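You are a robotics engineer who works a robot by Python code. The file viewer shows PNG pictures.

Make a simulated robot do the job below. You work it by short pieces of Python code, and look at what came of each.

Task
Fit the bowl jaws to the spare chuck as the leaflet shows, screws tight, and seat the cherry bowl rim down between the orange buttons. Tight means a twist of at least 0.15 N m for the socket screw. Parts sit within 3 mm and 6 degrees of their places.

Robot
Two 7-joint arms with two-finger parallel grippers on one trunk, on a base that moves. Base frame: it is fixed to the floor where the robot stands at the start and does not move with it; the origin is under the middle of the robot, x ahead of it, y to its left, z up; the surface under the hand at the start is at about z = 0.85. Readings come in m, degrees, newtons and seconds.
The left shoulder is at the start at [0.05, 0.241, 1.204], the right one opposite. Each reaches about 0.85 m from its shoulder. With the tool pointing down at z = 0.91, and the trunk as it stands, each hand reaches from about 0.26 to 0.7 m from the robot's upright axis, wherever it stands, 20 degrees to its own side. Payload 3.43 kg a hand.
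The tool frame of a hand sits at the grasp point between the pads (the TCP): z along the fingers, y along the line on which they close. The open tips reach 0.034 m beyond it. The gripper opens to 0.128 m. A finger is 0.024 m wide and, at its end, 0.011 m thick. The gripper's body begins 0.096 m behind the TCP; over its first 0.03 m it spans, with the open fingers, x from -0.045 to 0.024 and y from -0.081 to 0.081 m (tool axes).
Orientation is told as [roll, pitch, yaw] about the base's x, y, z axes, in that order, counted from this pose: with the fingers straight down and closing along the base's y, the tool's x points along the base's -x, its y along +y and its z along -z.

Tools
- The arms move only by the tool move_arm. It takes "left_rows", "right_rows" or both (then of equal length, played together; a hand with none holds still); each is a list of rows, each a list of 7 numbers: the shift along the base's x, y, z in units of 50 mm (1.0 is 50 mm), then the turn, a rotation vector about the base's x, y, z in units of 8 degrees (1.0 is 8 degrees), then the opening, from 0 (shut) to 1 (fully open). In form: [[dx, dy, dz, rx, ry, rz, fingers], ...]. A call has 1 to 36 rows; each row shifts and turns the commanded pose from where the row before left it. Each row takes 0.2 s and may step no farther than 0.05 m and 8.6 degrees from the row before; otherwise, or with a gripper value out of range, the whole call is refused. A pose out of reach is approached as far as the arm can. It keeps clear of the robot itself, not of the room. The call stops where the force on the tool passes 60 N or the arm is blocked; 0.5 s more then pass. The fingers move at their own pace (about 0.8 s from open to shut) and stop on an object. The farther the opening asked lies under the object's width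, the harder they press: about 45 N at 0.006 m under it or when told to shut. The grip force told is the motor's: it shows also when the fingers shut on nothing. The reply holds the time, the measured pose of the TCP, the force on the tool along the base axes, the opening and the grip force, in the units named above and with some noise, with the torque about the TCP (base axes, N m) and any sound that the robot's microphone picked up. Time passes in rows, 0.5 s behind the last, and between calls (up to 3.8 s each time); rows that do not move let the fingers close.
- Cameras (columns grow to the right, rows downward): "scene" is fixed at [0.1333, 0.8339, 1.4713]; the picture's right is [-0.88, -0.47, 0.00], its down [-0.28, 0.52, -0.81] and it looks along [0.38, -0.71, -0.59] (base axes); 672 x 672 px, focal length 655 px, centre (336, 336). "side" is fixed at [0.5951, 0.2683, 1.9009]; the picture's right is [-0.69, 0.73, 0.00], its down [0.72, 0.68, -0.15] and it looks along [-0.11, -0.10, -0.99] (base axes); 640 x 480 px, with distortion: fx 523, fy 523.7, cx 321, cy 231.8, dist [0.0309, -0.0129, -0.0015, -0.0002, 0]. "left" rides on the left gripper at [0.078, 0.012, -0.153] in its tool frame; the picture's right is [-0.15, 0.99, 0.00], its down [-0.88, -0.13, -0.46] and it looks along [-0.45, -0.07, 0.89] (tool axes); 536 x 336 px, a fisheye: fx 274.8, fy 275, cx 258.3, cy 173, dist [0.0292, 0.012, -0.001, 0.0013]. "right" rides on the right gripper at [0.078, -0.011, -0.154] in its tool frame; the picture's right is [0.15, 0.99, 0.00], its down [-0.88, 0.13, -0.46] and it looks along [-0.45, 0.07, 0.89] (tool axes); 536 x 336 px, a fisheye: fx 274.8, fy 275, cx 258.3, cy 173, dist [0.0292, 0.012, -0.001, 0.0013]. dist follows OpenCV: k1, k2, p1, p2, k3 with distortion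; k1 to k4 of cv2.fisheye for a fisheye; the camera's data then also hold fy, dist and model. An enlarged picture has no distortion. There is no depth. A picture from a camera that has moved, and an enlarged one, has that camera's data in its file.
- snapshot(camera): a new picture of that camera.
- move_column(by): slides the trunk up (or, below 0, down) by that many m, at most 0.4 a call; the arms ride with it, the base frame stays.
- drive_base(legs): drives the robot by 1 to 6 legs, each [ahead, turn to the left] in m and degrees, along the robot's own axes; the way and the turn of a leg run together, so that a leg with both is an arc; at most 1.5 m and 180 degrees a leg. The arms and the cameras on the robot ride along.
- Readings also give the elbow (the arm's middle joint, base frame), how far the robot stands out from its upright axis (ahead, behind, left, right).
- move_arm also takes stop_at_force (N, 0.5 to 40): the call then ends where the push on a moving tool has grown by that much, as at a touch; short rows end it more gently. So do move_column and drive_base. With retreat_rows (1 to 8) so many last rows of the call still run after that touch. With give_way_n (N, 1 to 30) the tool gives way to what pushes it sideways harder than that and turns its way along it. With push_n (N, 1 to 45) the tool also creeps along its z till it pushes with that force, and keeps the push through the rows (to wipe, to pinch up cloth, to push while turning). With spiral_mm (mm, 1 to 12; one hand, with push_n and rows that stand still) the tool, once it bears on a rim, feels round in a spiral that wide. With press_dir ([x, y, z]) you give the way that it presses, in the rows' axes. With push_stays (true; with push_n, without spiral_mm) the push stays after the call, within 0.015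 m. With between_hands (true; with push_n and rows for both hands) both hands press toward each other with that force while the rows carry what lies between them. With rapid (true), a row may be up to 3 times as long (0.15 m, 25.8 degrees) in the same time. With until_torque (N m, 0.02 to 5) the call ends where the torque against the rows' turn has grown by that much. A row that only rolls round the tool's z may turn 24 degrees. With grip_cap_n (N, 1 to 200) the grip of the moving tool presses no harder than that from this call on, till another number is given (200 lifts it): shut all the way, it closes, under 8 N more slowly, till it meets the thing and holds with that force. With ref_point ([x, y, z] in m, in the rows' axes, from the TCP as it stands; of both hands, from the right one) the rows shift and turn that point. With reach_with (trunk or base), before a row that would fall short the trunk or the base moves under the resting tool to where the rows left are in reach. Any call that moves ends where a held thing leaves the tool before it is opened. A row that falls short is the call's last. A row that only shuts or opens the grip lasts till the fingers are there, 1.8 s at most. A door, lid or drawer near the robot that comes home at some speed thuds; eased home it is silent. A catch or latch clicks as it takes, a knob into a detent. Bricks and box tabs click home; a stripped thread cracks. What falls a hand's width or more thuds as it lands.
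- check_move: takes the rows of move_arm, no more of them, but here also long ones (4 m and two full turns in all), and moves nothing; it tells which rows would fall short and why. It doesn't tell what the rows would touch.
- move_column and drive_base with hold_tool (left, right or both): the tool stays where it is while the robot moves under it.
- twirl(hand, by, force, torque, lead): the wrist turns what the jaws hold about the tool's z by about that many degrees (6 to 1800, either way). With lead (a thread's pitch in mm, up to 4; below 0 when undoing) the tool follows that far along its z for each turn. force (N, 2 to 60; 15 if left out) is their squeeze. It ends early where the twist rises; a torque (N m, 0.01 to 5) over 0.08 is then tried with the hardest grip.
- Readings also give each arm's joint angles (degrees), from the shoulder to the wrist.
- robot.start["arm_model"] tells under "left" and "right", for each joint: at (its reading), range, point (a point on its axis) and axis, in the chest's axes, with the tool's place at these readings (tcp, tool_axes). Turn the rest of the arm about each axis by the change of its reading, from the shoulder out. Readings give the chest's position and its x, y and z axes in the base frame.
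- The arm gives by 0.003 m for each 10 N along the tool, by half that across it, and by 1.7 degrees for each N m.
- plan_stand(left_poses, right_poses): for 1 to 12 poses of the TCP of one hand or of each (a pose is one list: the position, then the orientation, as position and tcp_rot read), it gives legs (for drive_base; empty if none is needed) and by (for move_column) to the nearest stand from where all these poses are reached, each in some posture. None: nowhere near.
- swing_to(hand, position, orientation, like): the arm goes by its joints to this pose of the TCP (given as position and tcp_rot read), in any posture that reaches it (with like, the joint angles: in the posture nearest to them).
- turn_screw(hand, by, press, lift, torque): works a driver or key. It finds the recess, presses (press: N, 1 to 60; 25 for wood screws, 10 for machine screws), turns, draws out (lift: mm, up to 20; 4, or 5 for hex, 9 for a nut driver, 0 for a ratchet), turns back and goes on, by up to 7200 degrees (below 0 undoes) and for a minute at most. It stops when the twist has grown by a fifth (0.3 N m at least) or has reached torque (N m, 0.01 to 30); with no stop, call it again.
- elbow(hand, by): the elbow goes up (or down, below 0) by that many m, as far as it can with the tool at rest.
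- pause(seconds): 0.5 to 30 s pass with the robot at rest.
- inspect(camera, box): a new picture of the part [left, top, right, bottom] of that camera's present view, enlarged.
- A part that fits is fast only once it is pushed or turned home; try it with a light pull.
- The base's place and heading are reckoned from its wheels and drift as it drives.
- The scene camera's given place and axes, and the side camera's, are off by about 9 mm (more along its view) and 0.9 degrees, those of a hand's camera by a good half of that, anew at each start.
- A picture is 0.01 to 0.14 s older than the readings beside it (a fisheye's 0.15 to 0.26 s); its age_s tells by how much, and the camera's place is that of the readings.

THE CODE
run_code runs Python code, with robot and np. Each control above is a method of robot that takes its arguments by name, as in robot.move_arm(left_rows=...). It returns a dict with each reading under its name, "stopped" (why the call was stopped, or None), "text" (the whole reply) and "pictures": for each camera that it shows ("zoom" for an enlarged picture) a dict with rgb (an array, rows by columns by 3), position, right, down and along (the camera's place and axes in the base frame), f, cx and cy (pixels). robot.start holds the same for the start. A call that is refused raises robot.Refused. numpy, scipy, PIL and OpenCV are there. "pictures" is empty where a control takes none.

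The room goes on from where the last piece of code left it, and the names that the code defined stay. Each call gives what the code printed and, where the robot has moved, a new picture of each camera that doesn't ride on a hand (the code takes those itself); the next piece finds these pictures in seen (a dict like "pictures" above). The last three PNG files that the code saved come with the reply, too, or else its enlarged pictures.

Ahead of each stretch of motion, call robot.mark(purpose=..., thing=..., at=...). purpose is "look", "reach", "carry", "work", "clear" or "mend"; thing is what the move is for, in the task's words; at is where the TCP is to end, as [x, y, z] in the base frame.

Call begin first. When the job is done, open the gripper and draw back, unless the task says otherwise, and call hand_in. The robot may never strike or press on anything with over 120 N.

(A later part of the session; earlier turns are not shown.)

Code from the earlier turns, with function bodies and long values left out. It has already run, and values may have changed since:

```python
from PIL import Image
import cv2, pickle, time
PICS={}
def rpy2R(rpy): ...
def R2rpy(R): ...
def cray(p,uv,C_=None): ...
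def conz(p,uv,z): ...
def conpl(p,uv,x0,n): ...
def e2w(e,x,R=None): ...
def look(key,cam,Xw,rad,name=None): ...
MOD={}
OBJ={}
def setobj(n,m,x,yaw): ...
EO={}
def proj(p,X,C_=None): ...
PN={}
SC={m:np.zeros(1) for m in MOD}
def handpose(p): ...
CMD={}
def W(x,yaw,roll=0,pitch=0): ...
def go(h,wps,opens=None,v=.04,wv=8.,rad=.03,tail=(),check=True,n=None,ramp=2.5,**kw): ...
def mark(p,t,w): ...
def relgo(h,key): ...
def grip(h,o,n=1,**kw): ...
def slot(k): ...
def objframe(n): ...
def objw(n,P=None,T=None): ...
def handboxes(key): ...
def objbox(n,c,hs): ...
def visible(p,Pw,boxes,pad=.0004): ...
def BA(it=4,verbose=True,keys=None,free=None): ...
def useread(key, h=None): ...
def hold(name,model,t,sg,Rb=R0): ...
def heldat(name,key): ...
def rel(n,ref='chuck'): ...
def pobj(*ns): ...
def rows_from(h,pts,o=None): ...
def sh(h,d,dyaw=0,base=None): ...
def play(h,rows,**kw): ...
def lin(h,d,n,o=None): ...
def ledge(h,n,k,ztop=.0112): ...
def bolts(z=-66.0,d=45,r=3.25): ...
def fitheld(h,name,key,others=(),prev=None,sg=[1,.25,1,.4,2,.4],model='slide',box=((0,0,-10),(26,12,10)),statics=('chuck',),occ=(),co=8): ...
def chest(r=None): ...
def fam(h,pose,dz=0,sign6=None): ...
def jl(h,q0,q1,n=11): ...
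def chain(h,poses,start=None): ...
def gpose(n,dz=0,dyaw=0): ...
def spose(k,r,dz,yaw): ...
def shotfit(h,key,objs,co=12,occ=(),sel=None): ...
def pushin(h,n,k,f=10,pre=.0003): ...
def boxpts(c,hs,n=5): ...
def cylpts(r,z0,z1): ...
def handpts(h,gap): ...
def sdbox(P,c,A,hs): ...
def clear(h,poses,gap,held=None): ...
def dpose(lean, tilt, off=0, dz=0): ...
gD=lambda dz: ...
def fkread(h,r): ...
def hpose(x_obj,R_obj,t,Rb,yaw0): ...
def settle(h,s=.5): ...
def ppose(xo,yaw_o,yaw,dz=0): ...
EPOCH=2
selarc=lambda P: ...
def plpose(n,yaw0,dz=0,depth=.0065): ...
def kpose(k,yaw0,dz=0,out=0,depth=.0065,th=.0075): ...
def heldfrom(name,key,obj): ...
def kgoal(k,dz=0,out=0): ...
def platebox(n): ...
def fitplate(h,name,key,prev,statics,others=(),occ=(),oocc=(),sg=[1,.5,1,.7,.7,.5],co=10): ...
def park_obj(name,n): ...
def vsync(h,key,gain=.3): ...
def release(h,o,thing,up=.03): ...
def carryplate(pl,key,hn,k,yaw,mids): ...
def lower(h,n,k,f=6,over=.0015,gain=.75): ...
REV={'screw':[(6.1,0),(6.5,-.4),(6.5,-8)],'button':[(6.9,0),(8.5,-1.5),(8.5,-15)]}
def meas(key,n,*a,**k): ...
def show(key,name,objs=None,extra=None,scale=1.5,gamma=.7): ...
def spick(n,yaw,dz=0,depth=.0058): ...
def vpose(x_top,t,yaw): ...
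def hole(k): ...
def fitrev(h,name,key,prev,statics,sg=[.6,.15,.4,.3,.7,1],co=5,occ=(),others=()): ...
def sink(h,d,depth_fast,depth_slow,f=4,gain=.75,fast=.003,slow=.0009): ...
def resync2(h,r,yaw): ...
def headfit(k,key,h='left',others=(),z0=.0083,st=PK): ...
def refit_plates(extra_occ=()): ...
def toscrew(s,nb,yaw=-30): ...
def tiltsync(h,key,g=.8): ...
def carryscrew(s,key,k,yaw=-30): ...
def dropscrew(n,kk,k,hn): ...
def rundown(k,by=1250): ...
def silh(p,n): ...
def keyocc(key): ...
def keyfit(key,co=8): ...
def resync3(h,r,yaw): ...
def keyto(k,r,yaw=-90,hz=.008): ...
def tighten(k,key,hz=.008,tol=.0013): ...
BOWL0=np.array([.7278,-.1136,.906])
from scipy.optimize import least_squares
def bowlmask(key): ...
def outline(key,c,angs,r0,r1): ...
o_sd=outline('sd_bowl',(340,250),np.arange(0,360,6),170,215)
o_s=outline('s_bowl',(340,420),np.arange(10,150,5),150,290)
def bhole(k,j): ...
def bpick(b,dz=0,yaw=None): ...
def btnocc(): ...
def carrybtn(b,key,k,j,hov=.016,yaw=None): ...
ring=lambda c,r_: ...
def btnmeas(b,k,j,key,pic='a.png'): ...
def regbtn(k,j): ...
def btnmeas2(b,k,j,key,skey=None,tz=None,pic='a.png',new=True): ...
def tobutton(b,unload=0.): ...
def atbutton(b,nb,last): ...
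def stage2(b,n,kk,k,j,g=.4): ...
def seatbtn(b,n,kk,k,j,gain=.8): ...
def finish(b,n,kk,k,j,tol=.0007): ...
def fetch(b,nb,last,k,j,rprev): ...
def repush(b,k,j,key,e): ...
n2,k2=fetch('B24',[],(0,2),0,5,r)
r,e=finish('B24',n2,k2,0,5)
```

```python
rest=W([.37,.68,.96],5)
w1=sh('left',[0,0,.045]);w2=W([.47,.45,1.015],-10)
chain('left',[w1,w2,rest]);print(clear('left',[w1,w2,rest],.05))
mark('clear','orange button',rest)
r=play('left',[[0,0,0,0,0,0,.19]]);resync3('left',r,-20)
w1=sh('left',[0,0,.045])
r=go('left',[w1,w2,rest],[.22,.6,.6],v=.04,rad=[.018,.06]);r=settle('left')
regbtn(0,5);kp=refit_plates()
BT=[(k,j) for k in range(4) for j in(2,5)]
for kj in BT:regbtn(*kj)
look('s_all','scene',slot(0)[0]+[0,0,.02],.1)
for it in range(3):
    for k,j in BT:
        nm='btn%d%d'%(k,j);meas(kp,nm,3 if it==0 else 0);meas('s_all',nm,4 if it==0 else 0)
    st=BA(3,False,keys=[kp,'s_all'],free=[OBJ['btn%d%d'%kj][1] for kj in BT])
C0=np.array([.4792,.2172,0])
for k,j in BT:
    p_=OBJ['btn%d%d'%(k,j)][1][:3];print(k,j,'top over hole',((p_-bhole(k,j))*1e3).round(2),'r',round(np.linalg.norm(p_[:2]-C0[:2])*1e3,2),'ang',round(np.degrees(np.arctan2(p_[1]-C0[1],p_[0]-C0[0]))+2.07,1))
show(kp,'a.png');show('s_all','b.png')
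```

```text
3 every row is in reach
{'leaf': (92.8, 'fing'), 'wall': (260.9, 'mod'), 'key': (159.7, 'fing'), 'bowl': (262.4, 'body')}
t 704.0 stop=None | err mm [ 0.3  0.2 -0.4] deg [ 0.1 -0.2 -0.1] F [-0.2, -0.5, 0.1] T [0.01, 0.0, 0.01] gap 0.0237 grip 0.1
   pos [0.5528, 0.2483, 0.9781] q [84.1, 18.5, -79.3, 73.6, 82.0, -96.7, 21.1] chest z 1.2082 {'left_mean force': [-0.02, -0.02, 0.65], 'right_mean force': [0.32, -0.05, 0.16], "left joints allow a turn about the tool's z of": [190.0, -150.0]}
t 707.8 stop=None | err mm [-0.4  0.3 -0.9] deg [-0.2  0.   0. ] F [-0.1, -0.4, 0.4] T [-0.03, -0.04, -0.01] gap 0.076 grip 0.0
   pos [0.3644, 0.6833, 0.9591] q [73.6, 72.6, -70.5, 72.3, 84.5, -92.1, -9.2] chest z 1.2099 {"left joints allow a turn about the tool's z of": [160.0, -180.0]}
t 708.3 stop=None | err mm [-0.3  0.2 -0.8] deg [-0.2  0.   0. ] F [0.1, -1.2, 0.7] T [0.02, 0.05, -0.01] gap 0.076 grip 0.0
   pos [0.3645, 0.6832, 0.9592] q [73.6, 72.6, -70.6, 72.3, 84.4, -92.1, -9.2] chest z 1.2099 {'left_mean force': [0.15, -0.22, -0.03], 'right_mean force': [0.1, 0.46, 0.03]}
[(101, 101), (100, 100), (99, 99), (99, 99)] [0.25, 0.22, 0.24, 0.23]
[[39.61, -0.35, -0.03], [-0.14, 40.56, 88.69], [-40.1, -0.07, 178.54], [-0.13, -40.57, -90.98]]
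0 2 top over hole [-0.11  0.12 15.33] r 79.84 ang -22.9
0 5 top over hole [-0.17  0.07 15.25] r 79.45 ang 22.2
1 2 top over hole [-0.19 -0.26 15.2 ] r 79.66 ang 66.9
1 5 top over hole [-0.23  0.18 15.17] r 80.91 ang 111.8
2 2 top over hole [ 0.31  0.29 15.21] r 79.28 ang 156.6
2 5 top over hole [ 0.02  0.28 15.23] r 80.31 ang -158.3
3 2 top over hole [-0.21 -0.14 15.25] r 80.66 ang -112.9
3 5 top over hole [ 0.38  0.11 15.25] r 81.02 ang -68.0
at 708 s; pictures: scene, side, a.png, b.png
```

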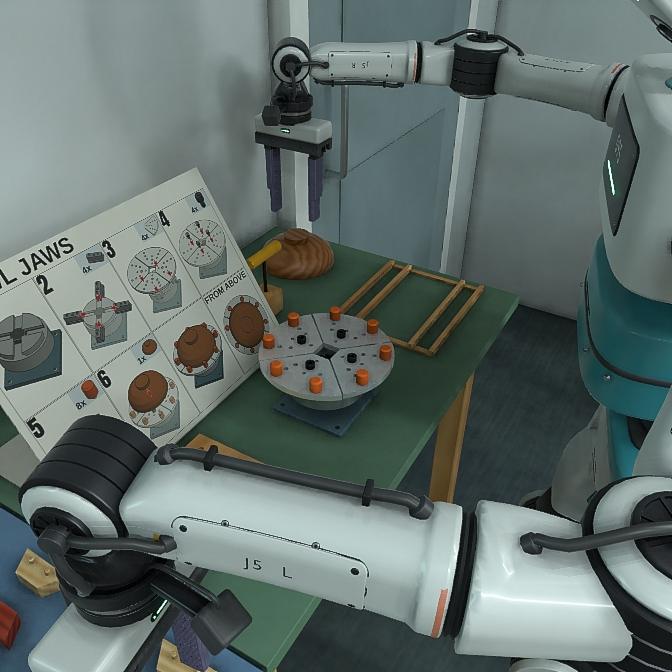

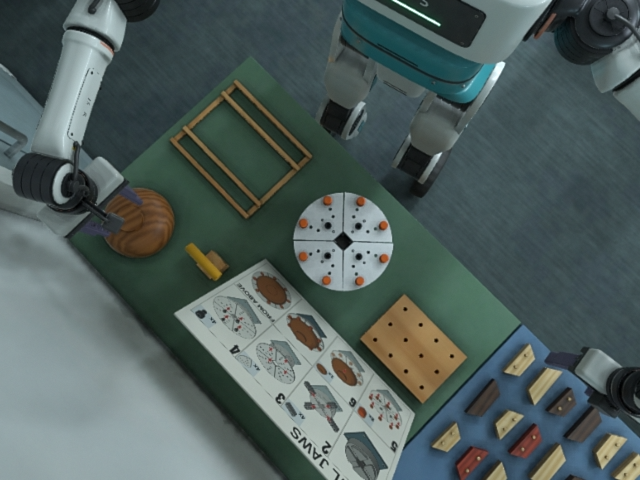

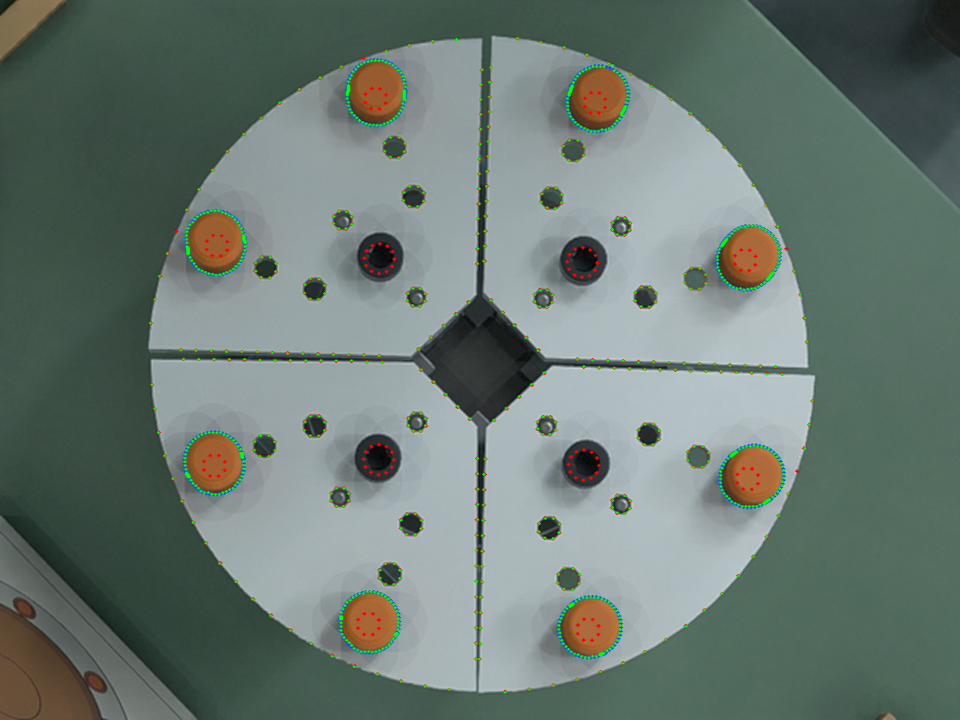

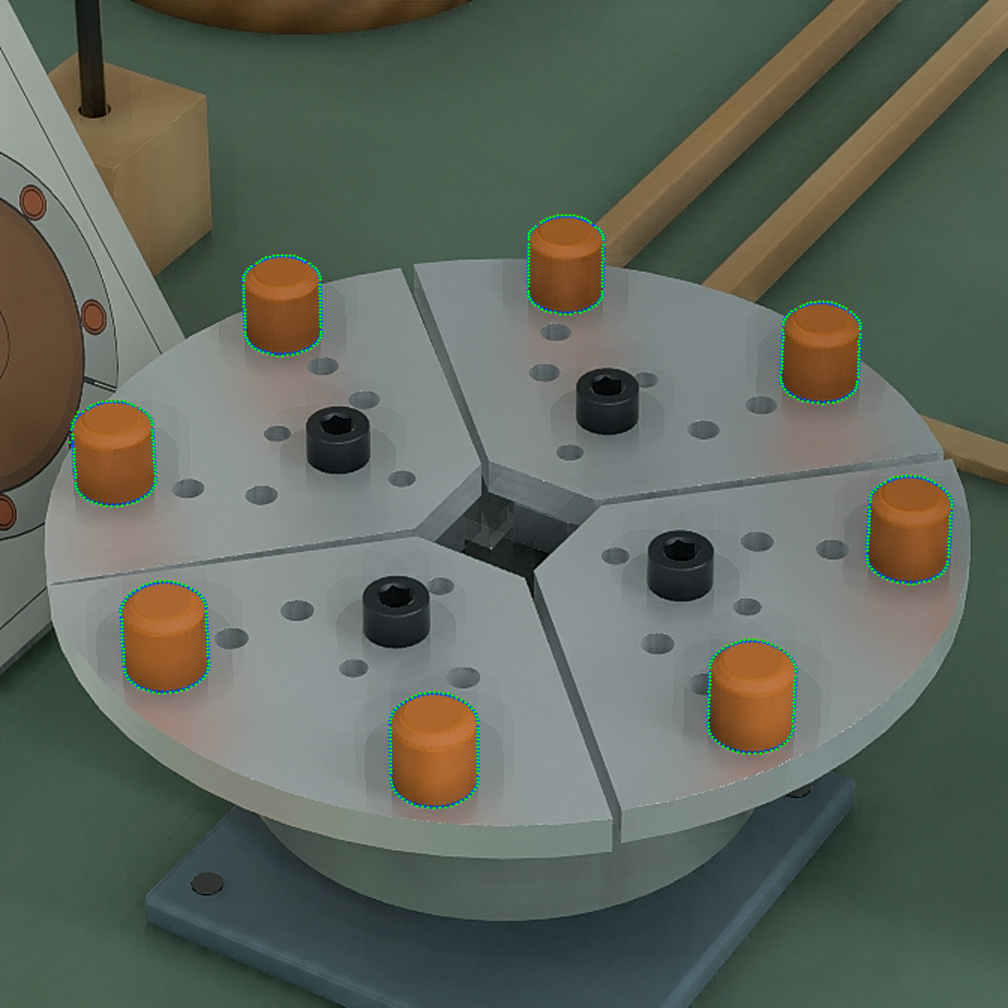

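```python
sp=[k for k in PICS if k.startswith('sP') and k[2:].isdigit()];print(sp)
def rect(key,c,half=.009,N=150):
    u=np.linspace(-half,half,N);X,Y=np.meshgrid(u,-u);P=np.c_[X.ravel()+c[0],Y.ravel()+c[1],np.full(N*N,c[2])]
    uv=proj(PICS[key],P)[0].astype(np.float32)
    im=cv2.remap(PICS[key]['rgb'],uv[:,0].reshape(N,N),uv[:,1].reshape(N,N),cv2.INTER_CUBIC)
    return np.clip((im/70.)**.8*255,0,255).astype(np.uint8)
use=sp[-10:-7]+sp[-1:]
print(use)
for k in range(4):look('s_scr%d'%k,'scene',hole(k)+[0,0,.008],.02)
rows=[np.hstack([rect(kq,hole(k)+[0,0,.008]) for kq in use]+[rect('s_k%d'%k,hole(k)+[0,0,.008]),rect('s_scr%d'%k,hole(k)+[0,0,.008])]) for k in range(4)]
Image.fromarray(np.vstack(rows)).resize((1350,900),Image.BICUBIC).save('a.png')
```

```text
['sP1', 'sP2', 'sP3', 'sP4', 'sP5', 'sP6', 'sP7', 'sP8', 'sP9', 'sP10', 'sP11', 'sP12', 'sP13']
['sP4', 'sP5', 'sP6', 'sP13']
at 708 s; pictures: a.png
```

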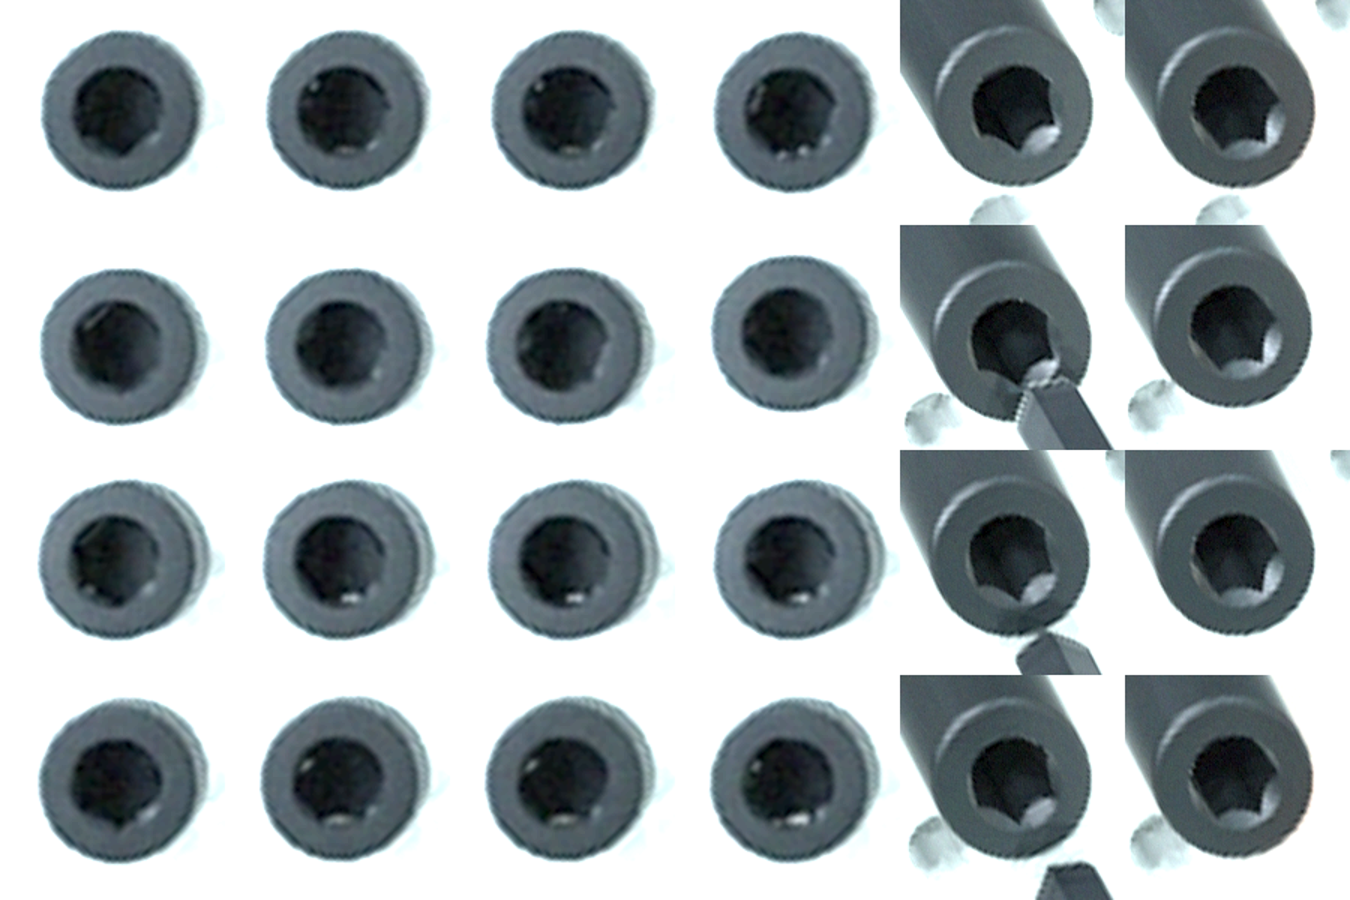

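```python
look('r_bowl2','right',BOWL0+[0,0,-.02],.09);useread('r_bowl2')
a=np.arange(48)*np.pi/24
MOD['foot']=(np.c_[24*np.cos(a),24*np.sin(a),0*a]*1e-3,np.c_[-np.sin(a),np.cos(a),0*a]);SC['foot']=np.zeros(1)
setobj('foot','foot',BOWL0,0)
ks=['sd_bowl','s_bowl','r_bowl2']
for it in range(4):
    o=[meas(k_,'foot',6 if it==0 else 0,3,thr=.4) for k_ in ks]
    st=BA(3,False,keys=ks,free=[OBJ['foot'][1],PN[PICS['r_bowl2']['shot']]])
print(o,st,OBJ['foot'][1]*1e3)
FT=OBJ['foot'][1][:3].copy()
for k_ in ks:
    P,m,nr=EO[k_,'foot'];q=conz(PICS[k_],m,FT[2]);print(k_,np.median(np.linalg.norm(q[:,:2]-FT[:2],axis=1))*1e3)
o_r=outline('r_bowl2',(265,240),np.r_[np.arange(-185,20,6),np.arange(55,125,6)],165,195)
o_s2=np.vstack([o_s,outline('s_bowl',(340,420),np.arange(-25,10,4),200,290)])
extra_s=np.array([[480,249],[520,271],[560,302],[200,244],[160,266],[120,298.]])
zs=np.linspace(0,.046,93)
def prof(p,z):return p[2]*(1-np.clip(z/p[3],0,1)**p[4])**(1/p[5])
def res(p):
    out=[]
    for k_,o_ in(('sd_bowl',o_sd),('r_bowl2',o_r),('s_bowl',np.vstack([o_s2,extra_s]))):
        o0,d=cray(PICS[k_],o_);t=((.8484+zs)[None]-o0[2])/d[:,2:3]
        X=o0[0]+t*d[:,0:1]-p[0];Y=o0[1]+t*d[:,1:2]-p[1]
        out.append((prof(p,zs)[None]-np.hypot(X,Y)).max(1)*1e3)
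    return np.concatenate(out)
s=least_squares(res,[FT[0],FT[1],.07,.048,2,2],loss='soft_l1',f_scale=.3);PB=s.x;print(PB,np.std(res(PB)))
print([(round(z*1e3),round(prof(PB,z)*1e3,1)) for z in np.arange(0,.048,.004)])
fb=conpl(PICS['s_bowl'],np.array([[338,327.]]),FT+.0225*np.r_[(np.array([.1333,.8339])-FT[:2])/np.linalg.norm(np.array([.1333,.8339])-FT[:2]),0],np.r_[(np.array([.1333,.8339])-FT[:2]),0]);print('foot base z',fb)
show('s_bowl','a.png');show('r_bowl2','b.png')
```

```text
[(35, 48, array([0., 0.])), (36, 48, array([0., 0.])), (36, 48, array([0., 0.]))] {('sd_bowl', 'foot'): np.float64(0.7151820097424936), ('s_bowl', 'foot'): np.float64(0.986789693298514), ('r_bowl2', 'foot'): np.float64(1.0093211406419542)} [ 728.2417 -112.9321  907.9048   50.1089]
sd_bowl 24.08785695663298
s_bowl 24.323852062919865
r_bowl2 24.312582082124216
[ 0.7278 -0.1144  0.0711  0.3532  2.8728  0.0055] 0.645715621750805
[(0, np.float64(71.1)), (4, np.float64(71.1)), (8, np.float64(70.9)), (12, np.float64(70.3)), (16, np.float64(69.4)), (20, np.float64(67.8)), (24, np.float64(65.6)), (28, np.float64(62.8)), (32, np.float64(59.2)), (36, np.float64(55.1)), (40, np.float64(50.3)), (44, np.float64(45.1))]
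foot base z [[ 0.7153 -0.0945  0.896 ]]
at 708 s; pictures: a.png, b.png
```

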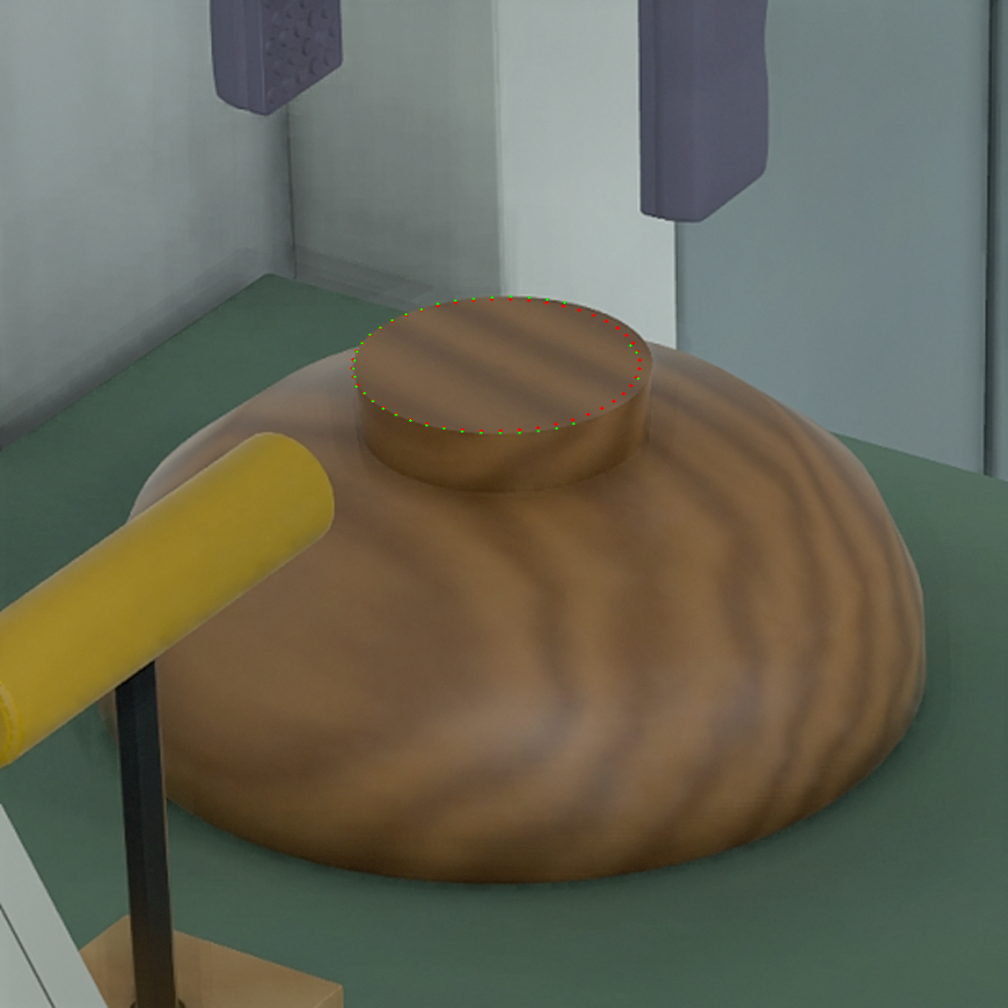

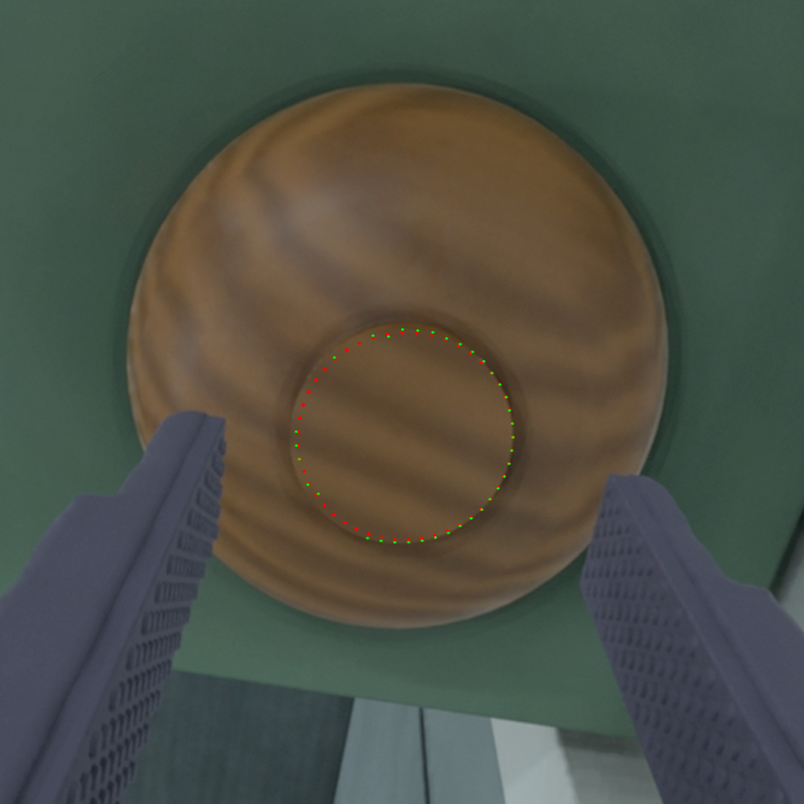

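```python
MOD['foot']=(np.c_[25*np.cos(a),25*np.sin(a),0*a]*1e-3,np.c_[-np.sin(a),np.cos(a),0*a])
OBJ['foot'][1][:3]=[.7275,-.1135,.9075]
for it in range(4):
    o=[meas(k_,'foot',4 if it==0 else 0,4,thr=.4) for k_ in ks]
    st=BA(3,False,keys=ks,free=[OBJ['foot'][1],PN[PICS['r_bowl2']['shot']]])
print(o,st,OBJ['foot'][1]*1e3)
FT=OBJ['foot'][1][:3].copy()
for k_ in ks:
    P,m,nr=EO[k_,'foot'];q=conz(PICS[k_],m,FT[2]);print(k_,np.median(np.linalg.norm(q[:,:2]-FT[:2],axis=1))*1e3)
from scipy.interpolate import PchipInterpolator
kn=np.array([0,.008,.016,.024,.032,.039,.046])
def prof(p,z):return PchipInterpolator(kn,p[2:9])(z)
def res(p,split=False):
    out=[]
    for k_,o_ in(('sd_bowl',o_sd),('r_bowl2',o_r),('s_bowl',o_s2),('s_bowl',extra_s)):
        o0,d=cray(PICS[k_],o_);t=((.8484+zs)[None]-o0[2])/d[:,2:3]
        X=o0[0]+t*d[:,0:1]-p[0];Y=o0[1]+t*d[:,1:2]-p[1]
        out.append((prof(p,zs)[None]-np.hypot(X,Y)).max(1)*1e3)
    if split:return out
    out.append((p[:2]-FT[:2])*1e3*3);out.append([(p[8]-.031)*1e2]);out.append(np.diff(p[2:9],3)*50)
    return np.concatenate(out)
s=least_squares(res,[FT[0],FT[1],.07,.0695,.067,.063,.056,.047,.031],loss='soft_l1',f_scale=.3);PB=s.x;print(PB*1e3)
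for x_ in res(PB,True):print(x_.round(1))
u=(np.array([.1333,.8339])-FT[:2]);u/=np.linalg.norm(u)
fb=conpl(PICS['s_bowl'],np.array([[338,327.]]),FT+.024*np.r_[u,0],np.r_[u,0]);print('foot base z',fb)
show('s_bowl','a.png');show('r_bowl2','b.png')
```

```text
[(48, 48, array([0., 0.])), (48, 48, array([0., 0.])), (48, 48, array([0., 0.]))] {('sd_bowl', 'foot'): np.float64(0.2559278645806555), ('s_bowl', 'foot'): np.float64(0.24881395142243648), ('r_bowl2', 'foot'): np.float64(0.3294315414562513)} [ 727.6662 -114.0814  907.5747   56.2772]
sd_bowl 25.001016256204803
s_bowl 25.00120821877276
r_bowl2 25.079476503455993
[ 727.6686 -114.1043   70.3087   71.2393   69.6976   66.5987   60.7267   52.1876   32.513 ]
[-0.3 -0.5 -0.2 -0.3 -0.3  0.  -0.1 -0.1 -0.3 -0.2 -0.4 -0.3 -0.4 -0.2  0.2  0.3  0.1  0.1  0.1  0.2  0.1  0.1 -0.  -0.1 -0.1 -0.3 -0.1 -0.   0.2  0.4  0.4
  0.4  0.4  0.4  0.2  0.3  0.4  0.5  0.5  0.3  0.2  0.1  0.   0.  -0.1 -0.2 -0.1 -0.2  0.1  0.   0.3 -0.  -0.2 -0.4 -0.5 -0.5 -0.6 -0.5 -0.5 -0.2]
[-0.3 -0.3 -0.3 -0.2 -0.1 -0.1 -0.1  0.2  0.1  0.1  0.1  0.1  0.1 -0.  -0.   0.1  0.1  0.1  0.1  0.1  0.   0.2  0.2  0.3  0.2  0.  -0.  -0.  -0.3 -0.3 -0.2
 -0.1 -0.3 -0.3 -0.2 -0.3 -0.4 -0.4 -0.1 -0.3 -0.4 -0.4 -0.3 -0.2 -0.2 -0.   0. ]
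[-0.2 -0.   0.1  0.3  0.1  0.1  0.1  0.2  0.2 -0.1 -0.   0.2  0.1 -0.   0.2  0.2  0.3  0.2  0.2  0.2  0.3  0.2  0.3  0.2  0.2  0.2  0.1  0.1 -0.6 -0.   0.4
  0.3 -0.2 -0.2  0.4  0.1 -0.2]
[ 1.8  1.9  1.2 -1.  -0.2 -0.1]
foot base z [[ 0.7148 -0.0938  0.8964]]
at 708 s; pictures: a.png, b.png
```

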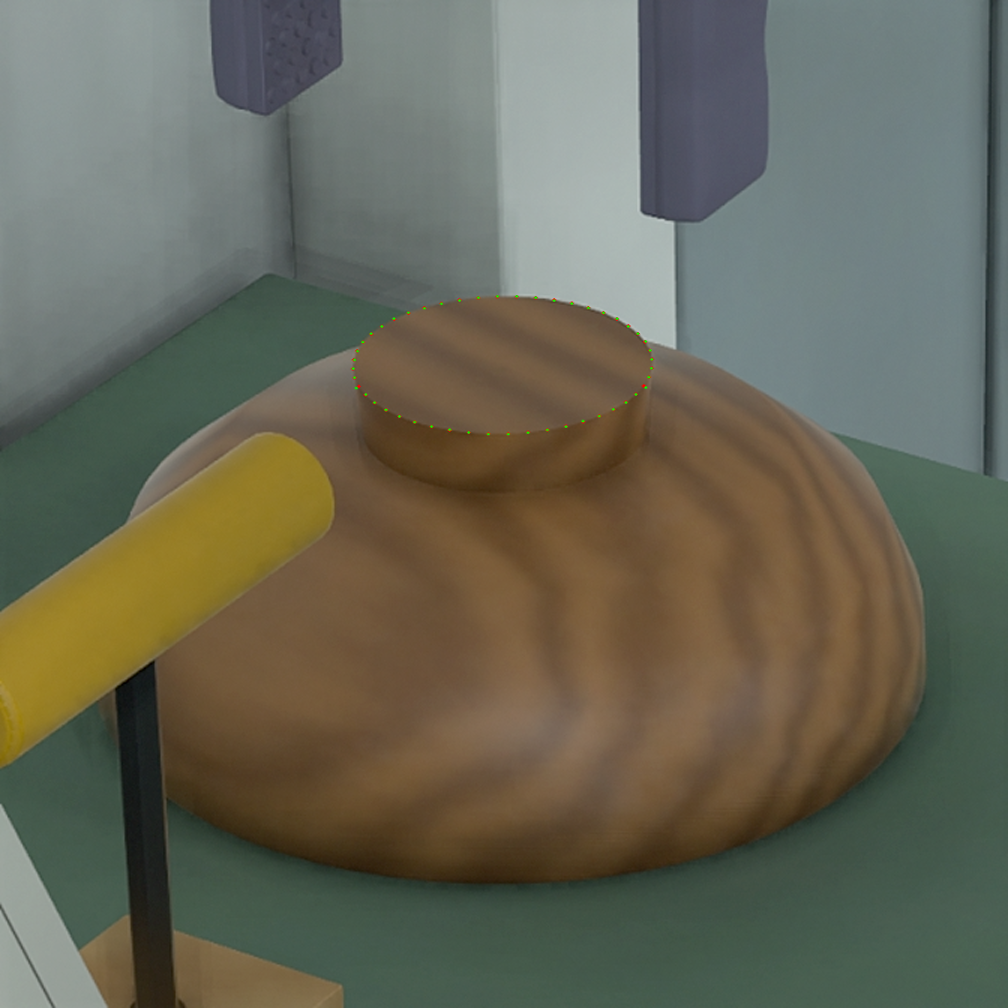

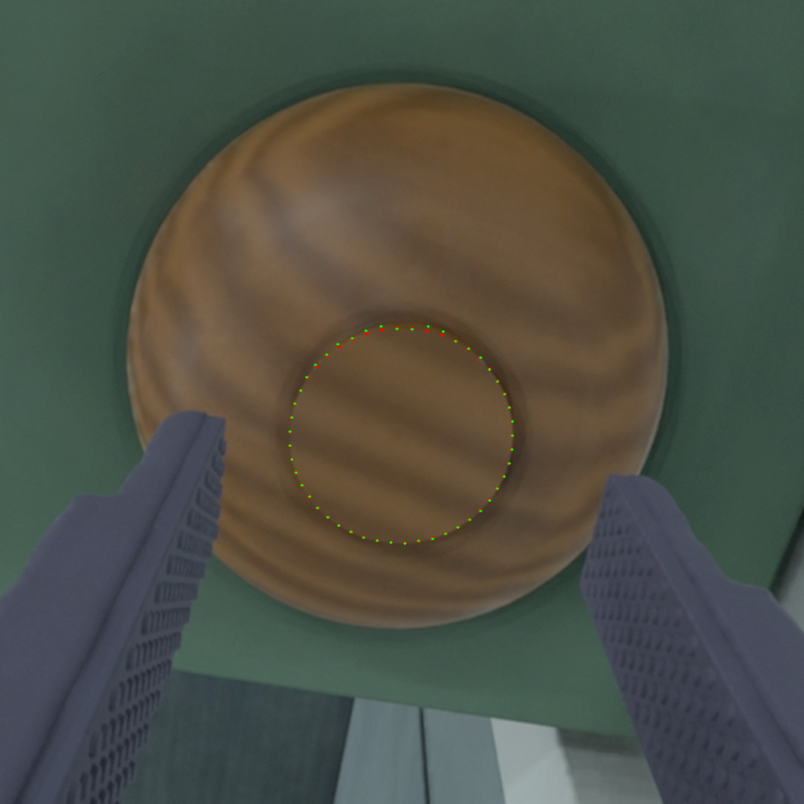

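```python
HB=FT[2]-.8484
REV['bowl']=[(70.1,-59.2),(70.2,-55),(70.2,-51)]+[(float(prof(PB,z))*1e3-.3,(z-HB)*1e3) for z in np.arange(.012,.047,.003)]+[(25,0)]
SC['bowl']=np.zeros(1);setobj('bowl','bowl',FT,0)
PBt=np.array([OBJ['btn%d%d'%kj][1][:2] for kj in BT])
from scipy.optimize import minimize
s=minimize(lambda c:-np.linalg.norm(PBt-c,axis=1).min(),C0[:2],method='Nelder-Mead',options=dict(xatol=1e-6,fatol=1e-7));print(s.x*1e3,s.fun*1e3,PBt.mean(0)*1e3)
CB=(s.x+C0[:2])/2
gb=W(FT+[0,0,.034-.0088],-90)
ab=np.arange(24)*np.pi/12;HBP=np.vstack([np.c_[r_*1e-3*np.cos(ab),r_*1e-3*np.sin(ab),0*ab+.0252-z*1e-3] for r_,z in REV['bowl'][::3]])
up=gb.copy();up[2]+=.05;w1=W([.635,-.075,1.075],-90);w2=W([CB[0],CB[1],1.075],-90);hv=W([CB[0],CB[1],.9403+.0152+.005+HB+.0252],-90);fin=hv.copy();fin[2]-=.0202
print(clear('right',[CMD['right'].copy(),gb],.07));print(clear('right',[gb,up,w1,w2,hv,fin],.05,held=HBP));chain('right',[gb,up,w1,w2,hv,fin])
mark('reach','cherry bowl',gb)
r=go('right',[gb],.5,v=.022);r=settle('right')
key='r_bowl3';look(key,'right',FT+[0,0,-.025],.09);useread(key)
for it in range(3):
    o=[meas(key,'foot',5 if it==0 else 0,3,thr=.4),meas(key,'bowl',5 if it==0 else 0,3)];st=BA(3,False,keys=[key],free=[PN[PICS[key]['shot']]])
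x,R=handpose(PICS[key]);print(o,st,'foot in tool',R.T@(FT-x)*1e3);relgo('right',key);show(key,'a.png')
look('s_bowl3','scene',FT,.045,'b.png')
```

```text
[478.9888 216.0985] -79.57423653573653 [479.1899 217.174 ]
{'leaf': (128.3, 'cam'), 'wall': (55.5, 'body'), 'key': (119.1, 'fing'), 'bowl': (-8.2, 'fing')}
{'leaf': (58.4, 'held'), 'wall': (51.3, 'held'), 'key': (26.9, 'held'), 'bowl': (-19.6, 'held')}
6 every row is in reach
t 709.9 stop=None | err mm [ 1.9  0.6 -0.9] deg [ 0.4  0.1 -0.4] F [-0.1, 0.2, 0.3] T [0.0, 0.0, 0.01] gap 0.0647 grip 0.0
   pos [0.7296, -0.1081, 0.9319] q [86.1, 26.7, -90.9, 43.2, -90.6, 85.4, -60.1] chest z 1.2099 {"right joints allow a turn about the tool's z of": [230.0, -110.0]}
t 710.4 stop=None | err mm [ 1.9  0.9 -1. ] deg [ 0.4  0.1 -0.4] F [0.8, 0.3, 0.4] T [-0.01, 0.01, 0.01] gap 0.0647 grip 0.2
   pos [0.7296, -0.1078, 0.9318] q [86.1, 26.6, -90.9, 43.2, -90.6, 85.4, -60.1] chest z 1.2099 {'left_mean force': [-0.4, 0.22, 0.31], 'right_mean force': [-0.26, 0.2, -0.18]}
[(45, 48, array([0., 0.])), (43, 43, array([0., 0.]))] {('r_bowl3', 'foot'): np.float64(0.48839928329813587), ('r_bowl3', 'bowl'): np.float64(0.5403257076894655)} foot in tool [ 0.1134 -0.7847 22.0389]
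vision hand - CMD (mm,deg) [ 0.7  -0.17 -3.16] [ 0.22  0.14 -0.4 ]
at 710 s; pictures: scene, side, a.png, b.png
```

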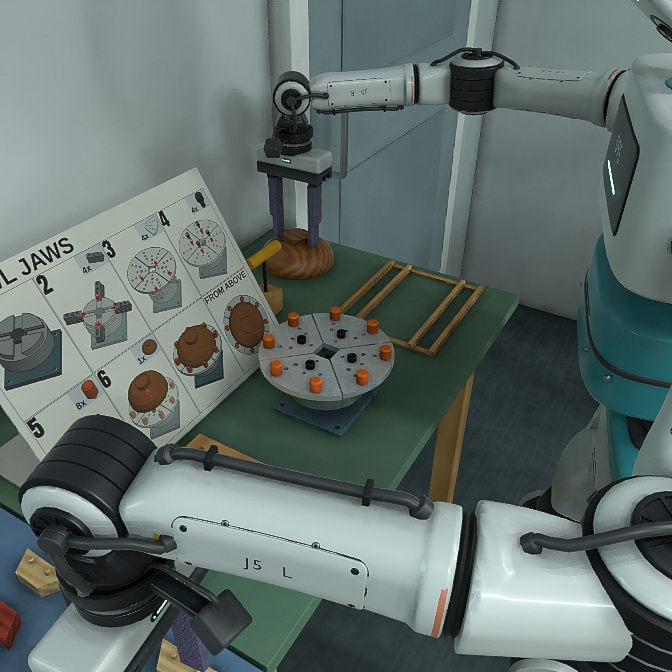

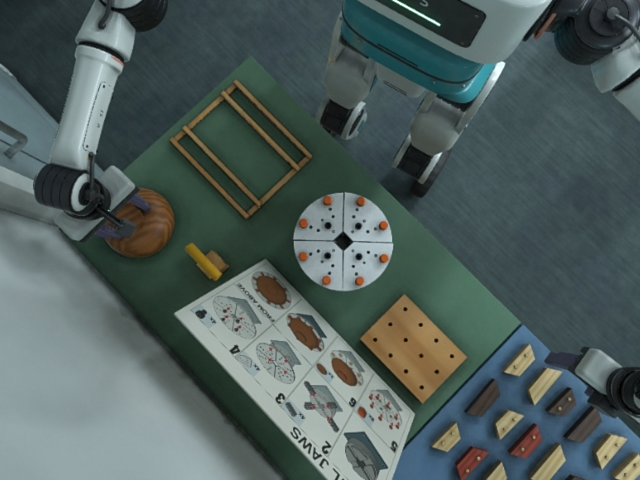

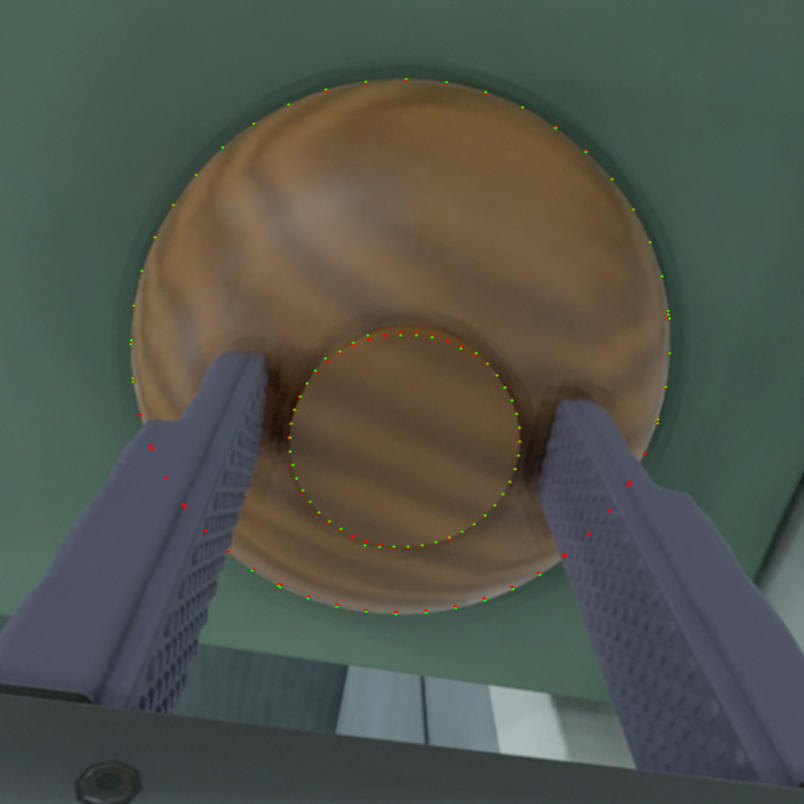

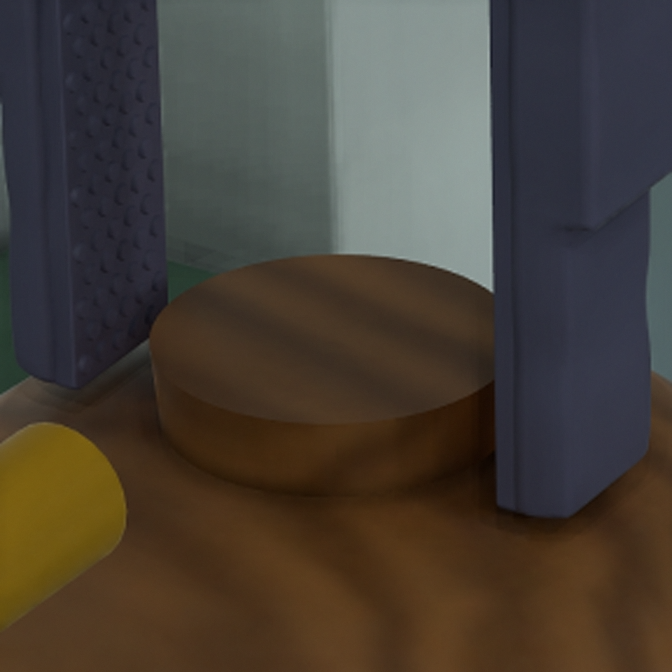

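```python
def tips(x,R,g):return np.array([x+R@[sx*.012,sy*g/2,.034] for sx in(-1,1) for sy in(-1,1)])
x,R=handpose(PICS[key]);xr,Rr=e2w(EPOCH,np.array(r['right_position']),rpy2R(r['right_tcp_rot']))
print(x,xr);print(proj(PICS['s_bowl3'],tips(x,R,.0647))[0]);print(proj(PICS['s_bowl3'],tips(xr,Rr,.0647))[0])
show('s_bowl3','b.png',objs=['foot'],extra=np.vstack([tips(x,R,.0647),tips(xr,Rr,.0647)]),scale=1.5,gamma=.55)
```

```text
[ 0.7284 -0.1143  0.9296] [ 0.7296 -0.1132  0.9318]
[[581.0316 434.7734]
 [177.0688 325.0142]
 [490.5048 507.3047]
 [ 82.7985 394.6036]]
[[568.7249 421.8603]
 [164.4156 310.9662]
 [477.9635 494.4088]
 [ 69.8983 380.5614]]
at 710 s; pictures: b.png
```

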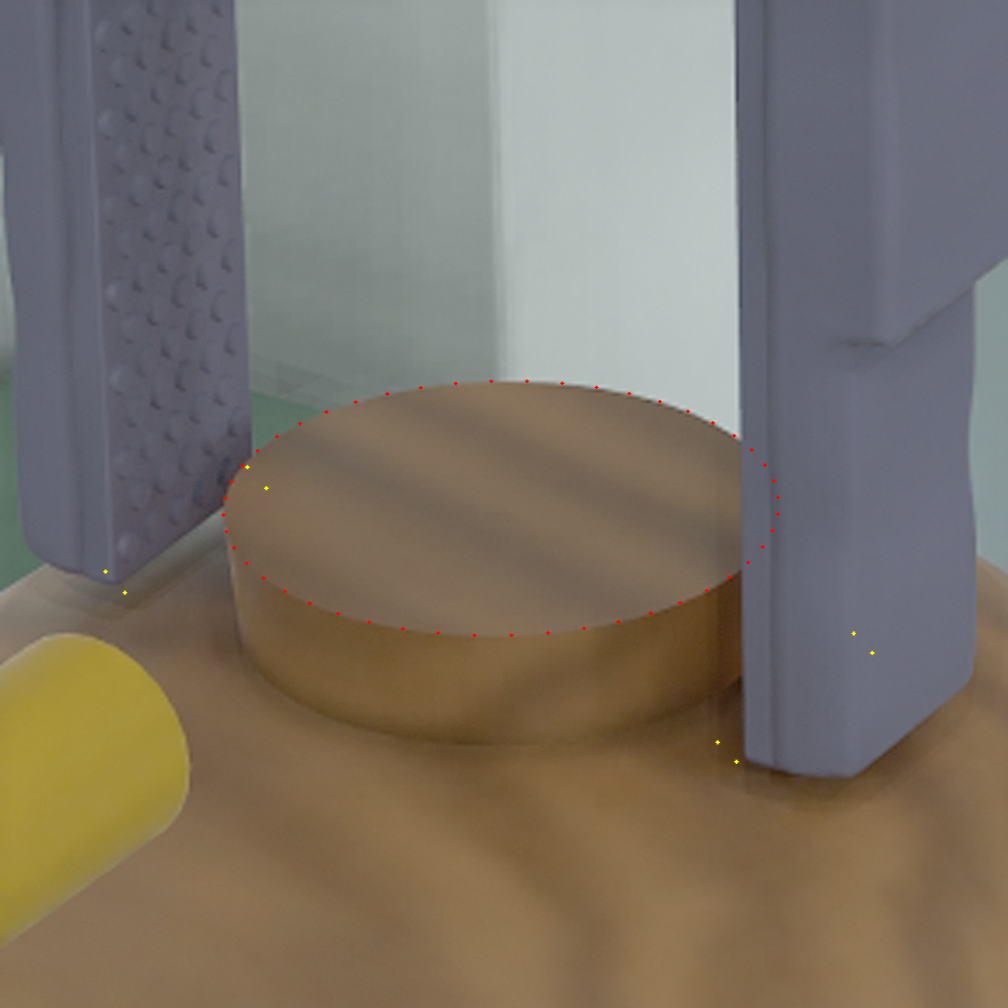

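```python
x,R=handpose(PICS[key]);t=R.T@(FT-x);d=R@np.array([t[0],t[1],0])*.5
vsync('right',key,.5);tiltsync('right',key)
r=play('right',lin('right',[d[0],d[1],.0019],1,o=.44))
r=grip('right',0.)
key='r_bowl4';look(key,'right',FT+[0,0,-.025],.09);useread(key)
for it in range(3):
    o=[meas(key,'foot',5 if it==0 else 0,3,thr=.4),meas(key,'bowl',5 if it==0 else 0,3)];st=BA(3,False,keys=[key],free=[PN[PICS[key]['shot']]])
x,R=handpose(PICS[key]);TB=R.T@(FT-x);print(o,st,'foot in tool',TB*1e3,R2rpy(R));relgo('right',key);show(key,'a.png')
look('s_bowl4','scene',FT,.045);show('s_bowl4','b.png',objs=['foot'],extra=tips(x,R,r['right_finger_gap']+.002),gamma=.55)
```

```text
vision hand - CMD (mm,deg) [ 0.7  -0.17 -3.16] [ 0.22  0.14 -0.4 ]
t 711.1 stop=None | err mm [1.  0.3 0.9] deg [ 0.2 -0.  -0.4] F [0.3, 0.4, -0.1] T [-0.04, -0.01, 0.01] gap 0.056 grip 0.1
   pos [0.7287, -0.1084, 0.934] q [86.3, 26.7, -90.9, 43.3, -90.6, 85.6, -60.0] chest z 1.2099 {"right joints allow a turn about the tool's z of": [230.0, -110.0]}
t 712.2 stop=None | err mm [1.  0.3 0.9] deg [ 0.1 -0.  -0.4] F [0.2, -0.4, 0.7] T [0.02, 0.0, 0.02] gap 0.0486 grip 45.1
   pos [0.7287, -0.1084, 0.934] q [86.3, 26.7, -90.9, 43.2, -90.5, 85.7, -60.1] chest z 1.2099 {'left_mean force': [-0.09, -0.06, -0.09], 'right_mean force': [-0.01, 0.09, 0.06], "right joints allow a turn about the tool's z of": [230.0, -110.0]}
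[(34, 38, array([0., 0.])), (45, 45, array([0., 0.]))] {('r_bowl4', 'foot'): np.float64(0.8226864671591709), ('r_bowl4', 'bowl'): np.float64(0.48930935469589165)} foot in tool [ 0.1559 -0.1086 24.5472] [  0.1508   0.1261 -90.4086]
vision hand - CMD (mm,deg) [ 0.09 -0.18 -0.97] [-0.03  0.02 -0.41]
at 712 s; pictures: scene, side, a.png, b.png
```

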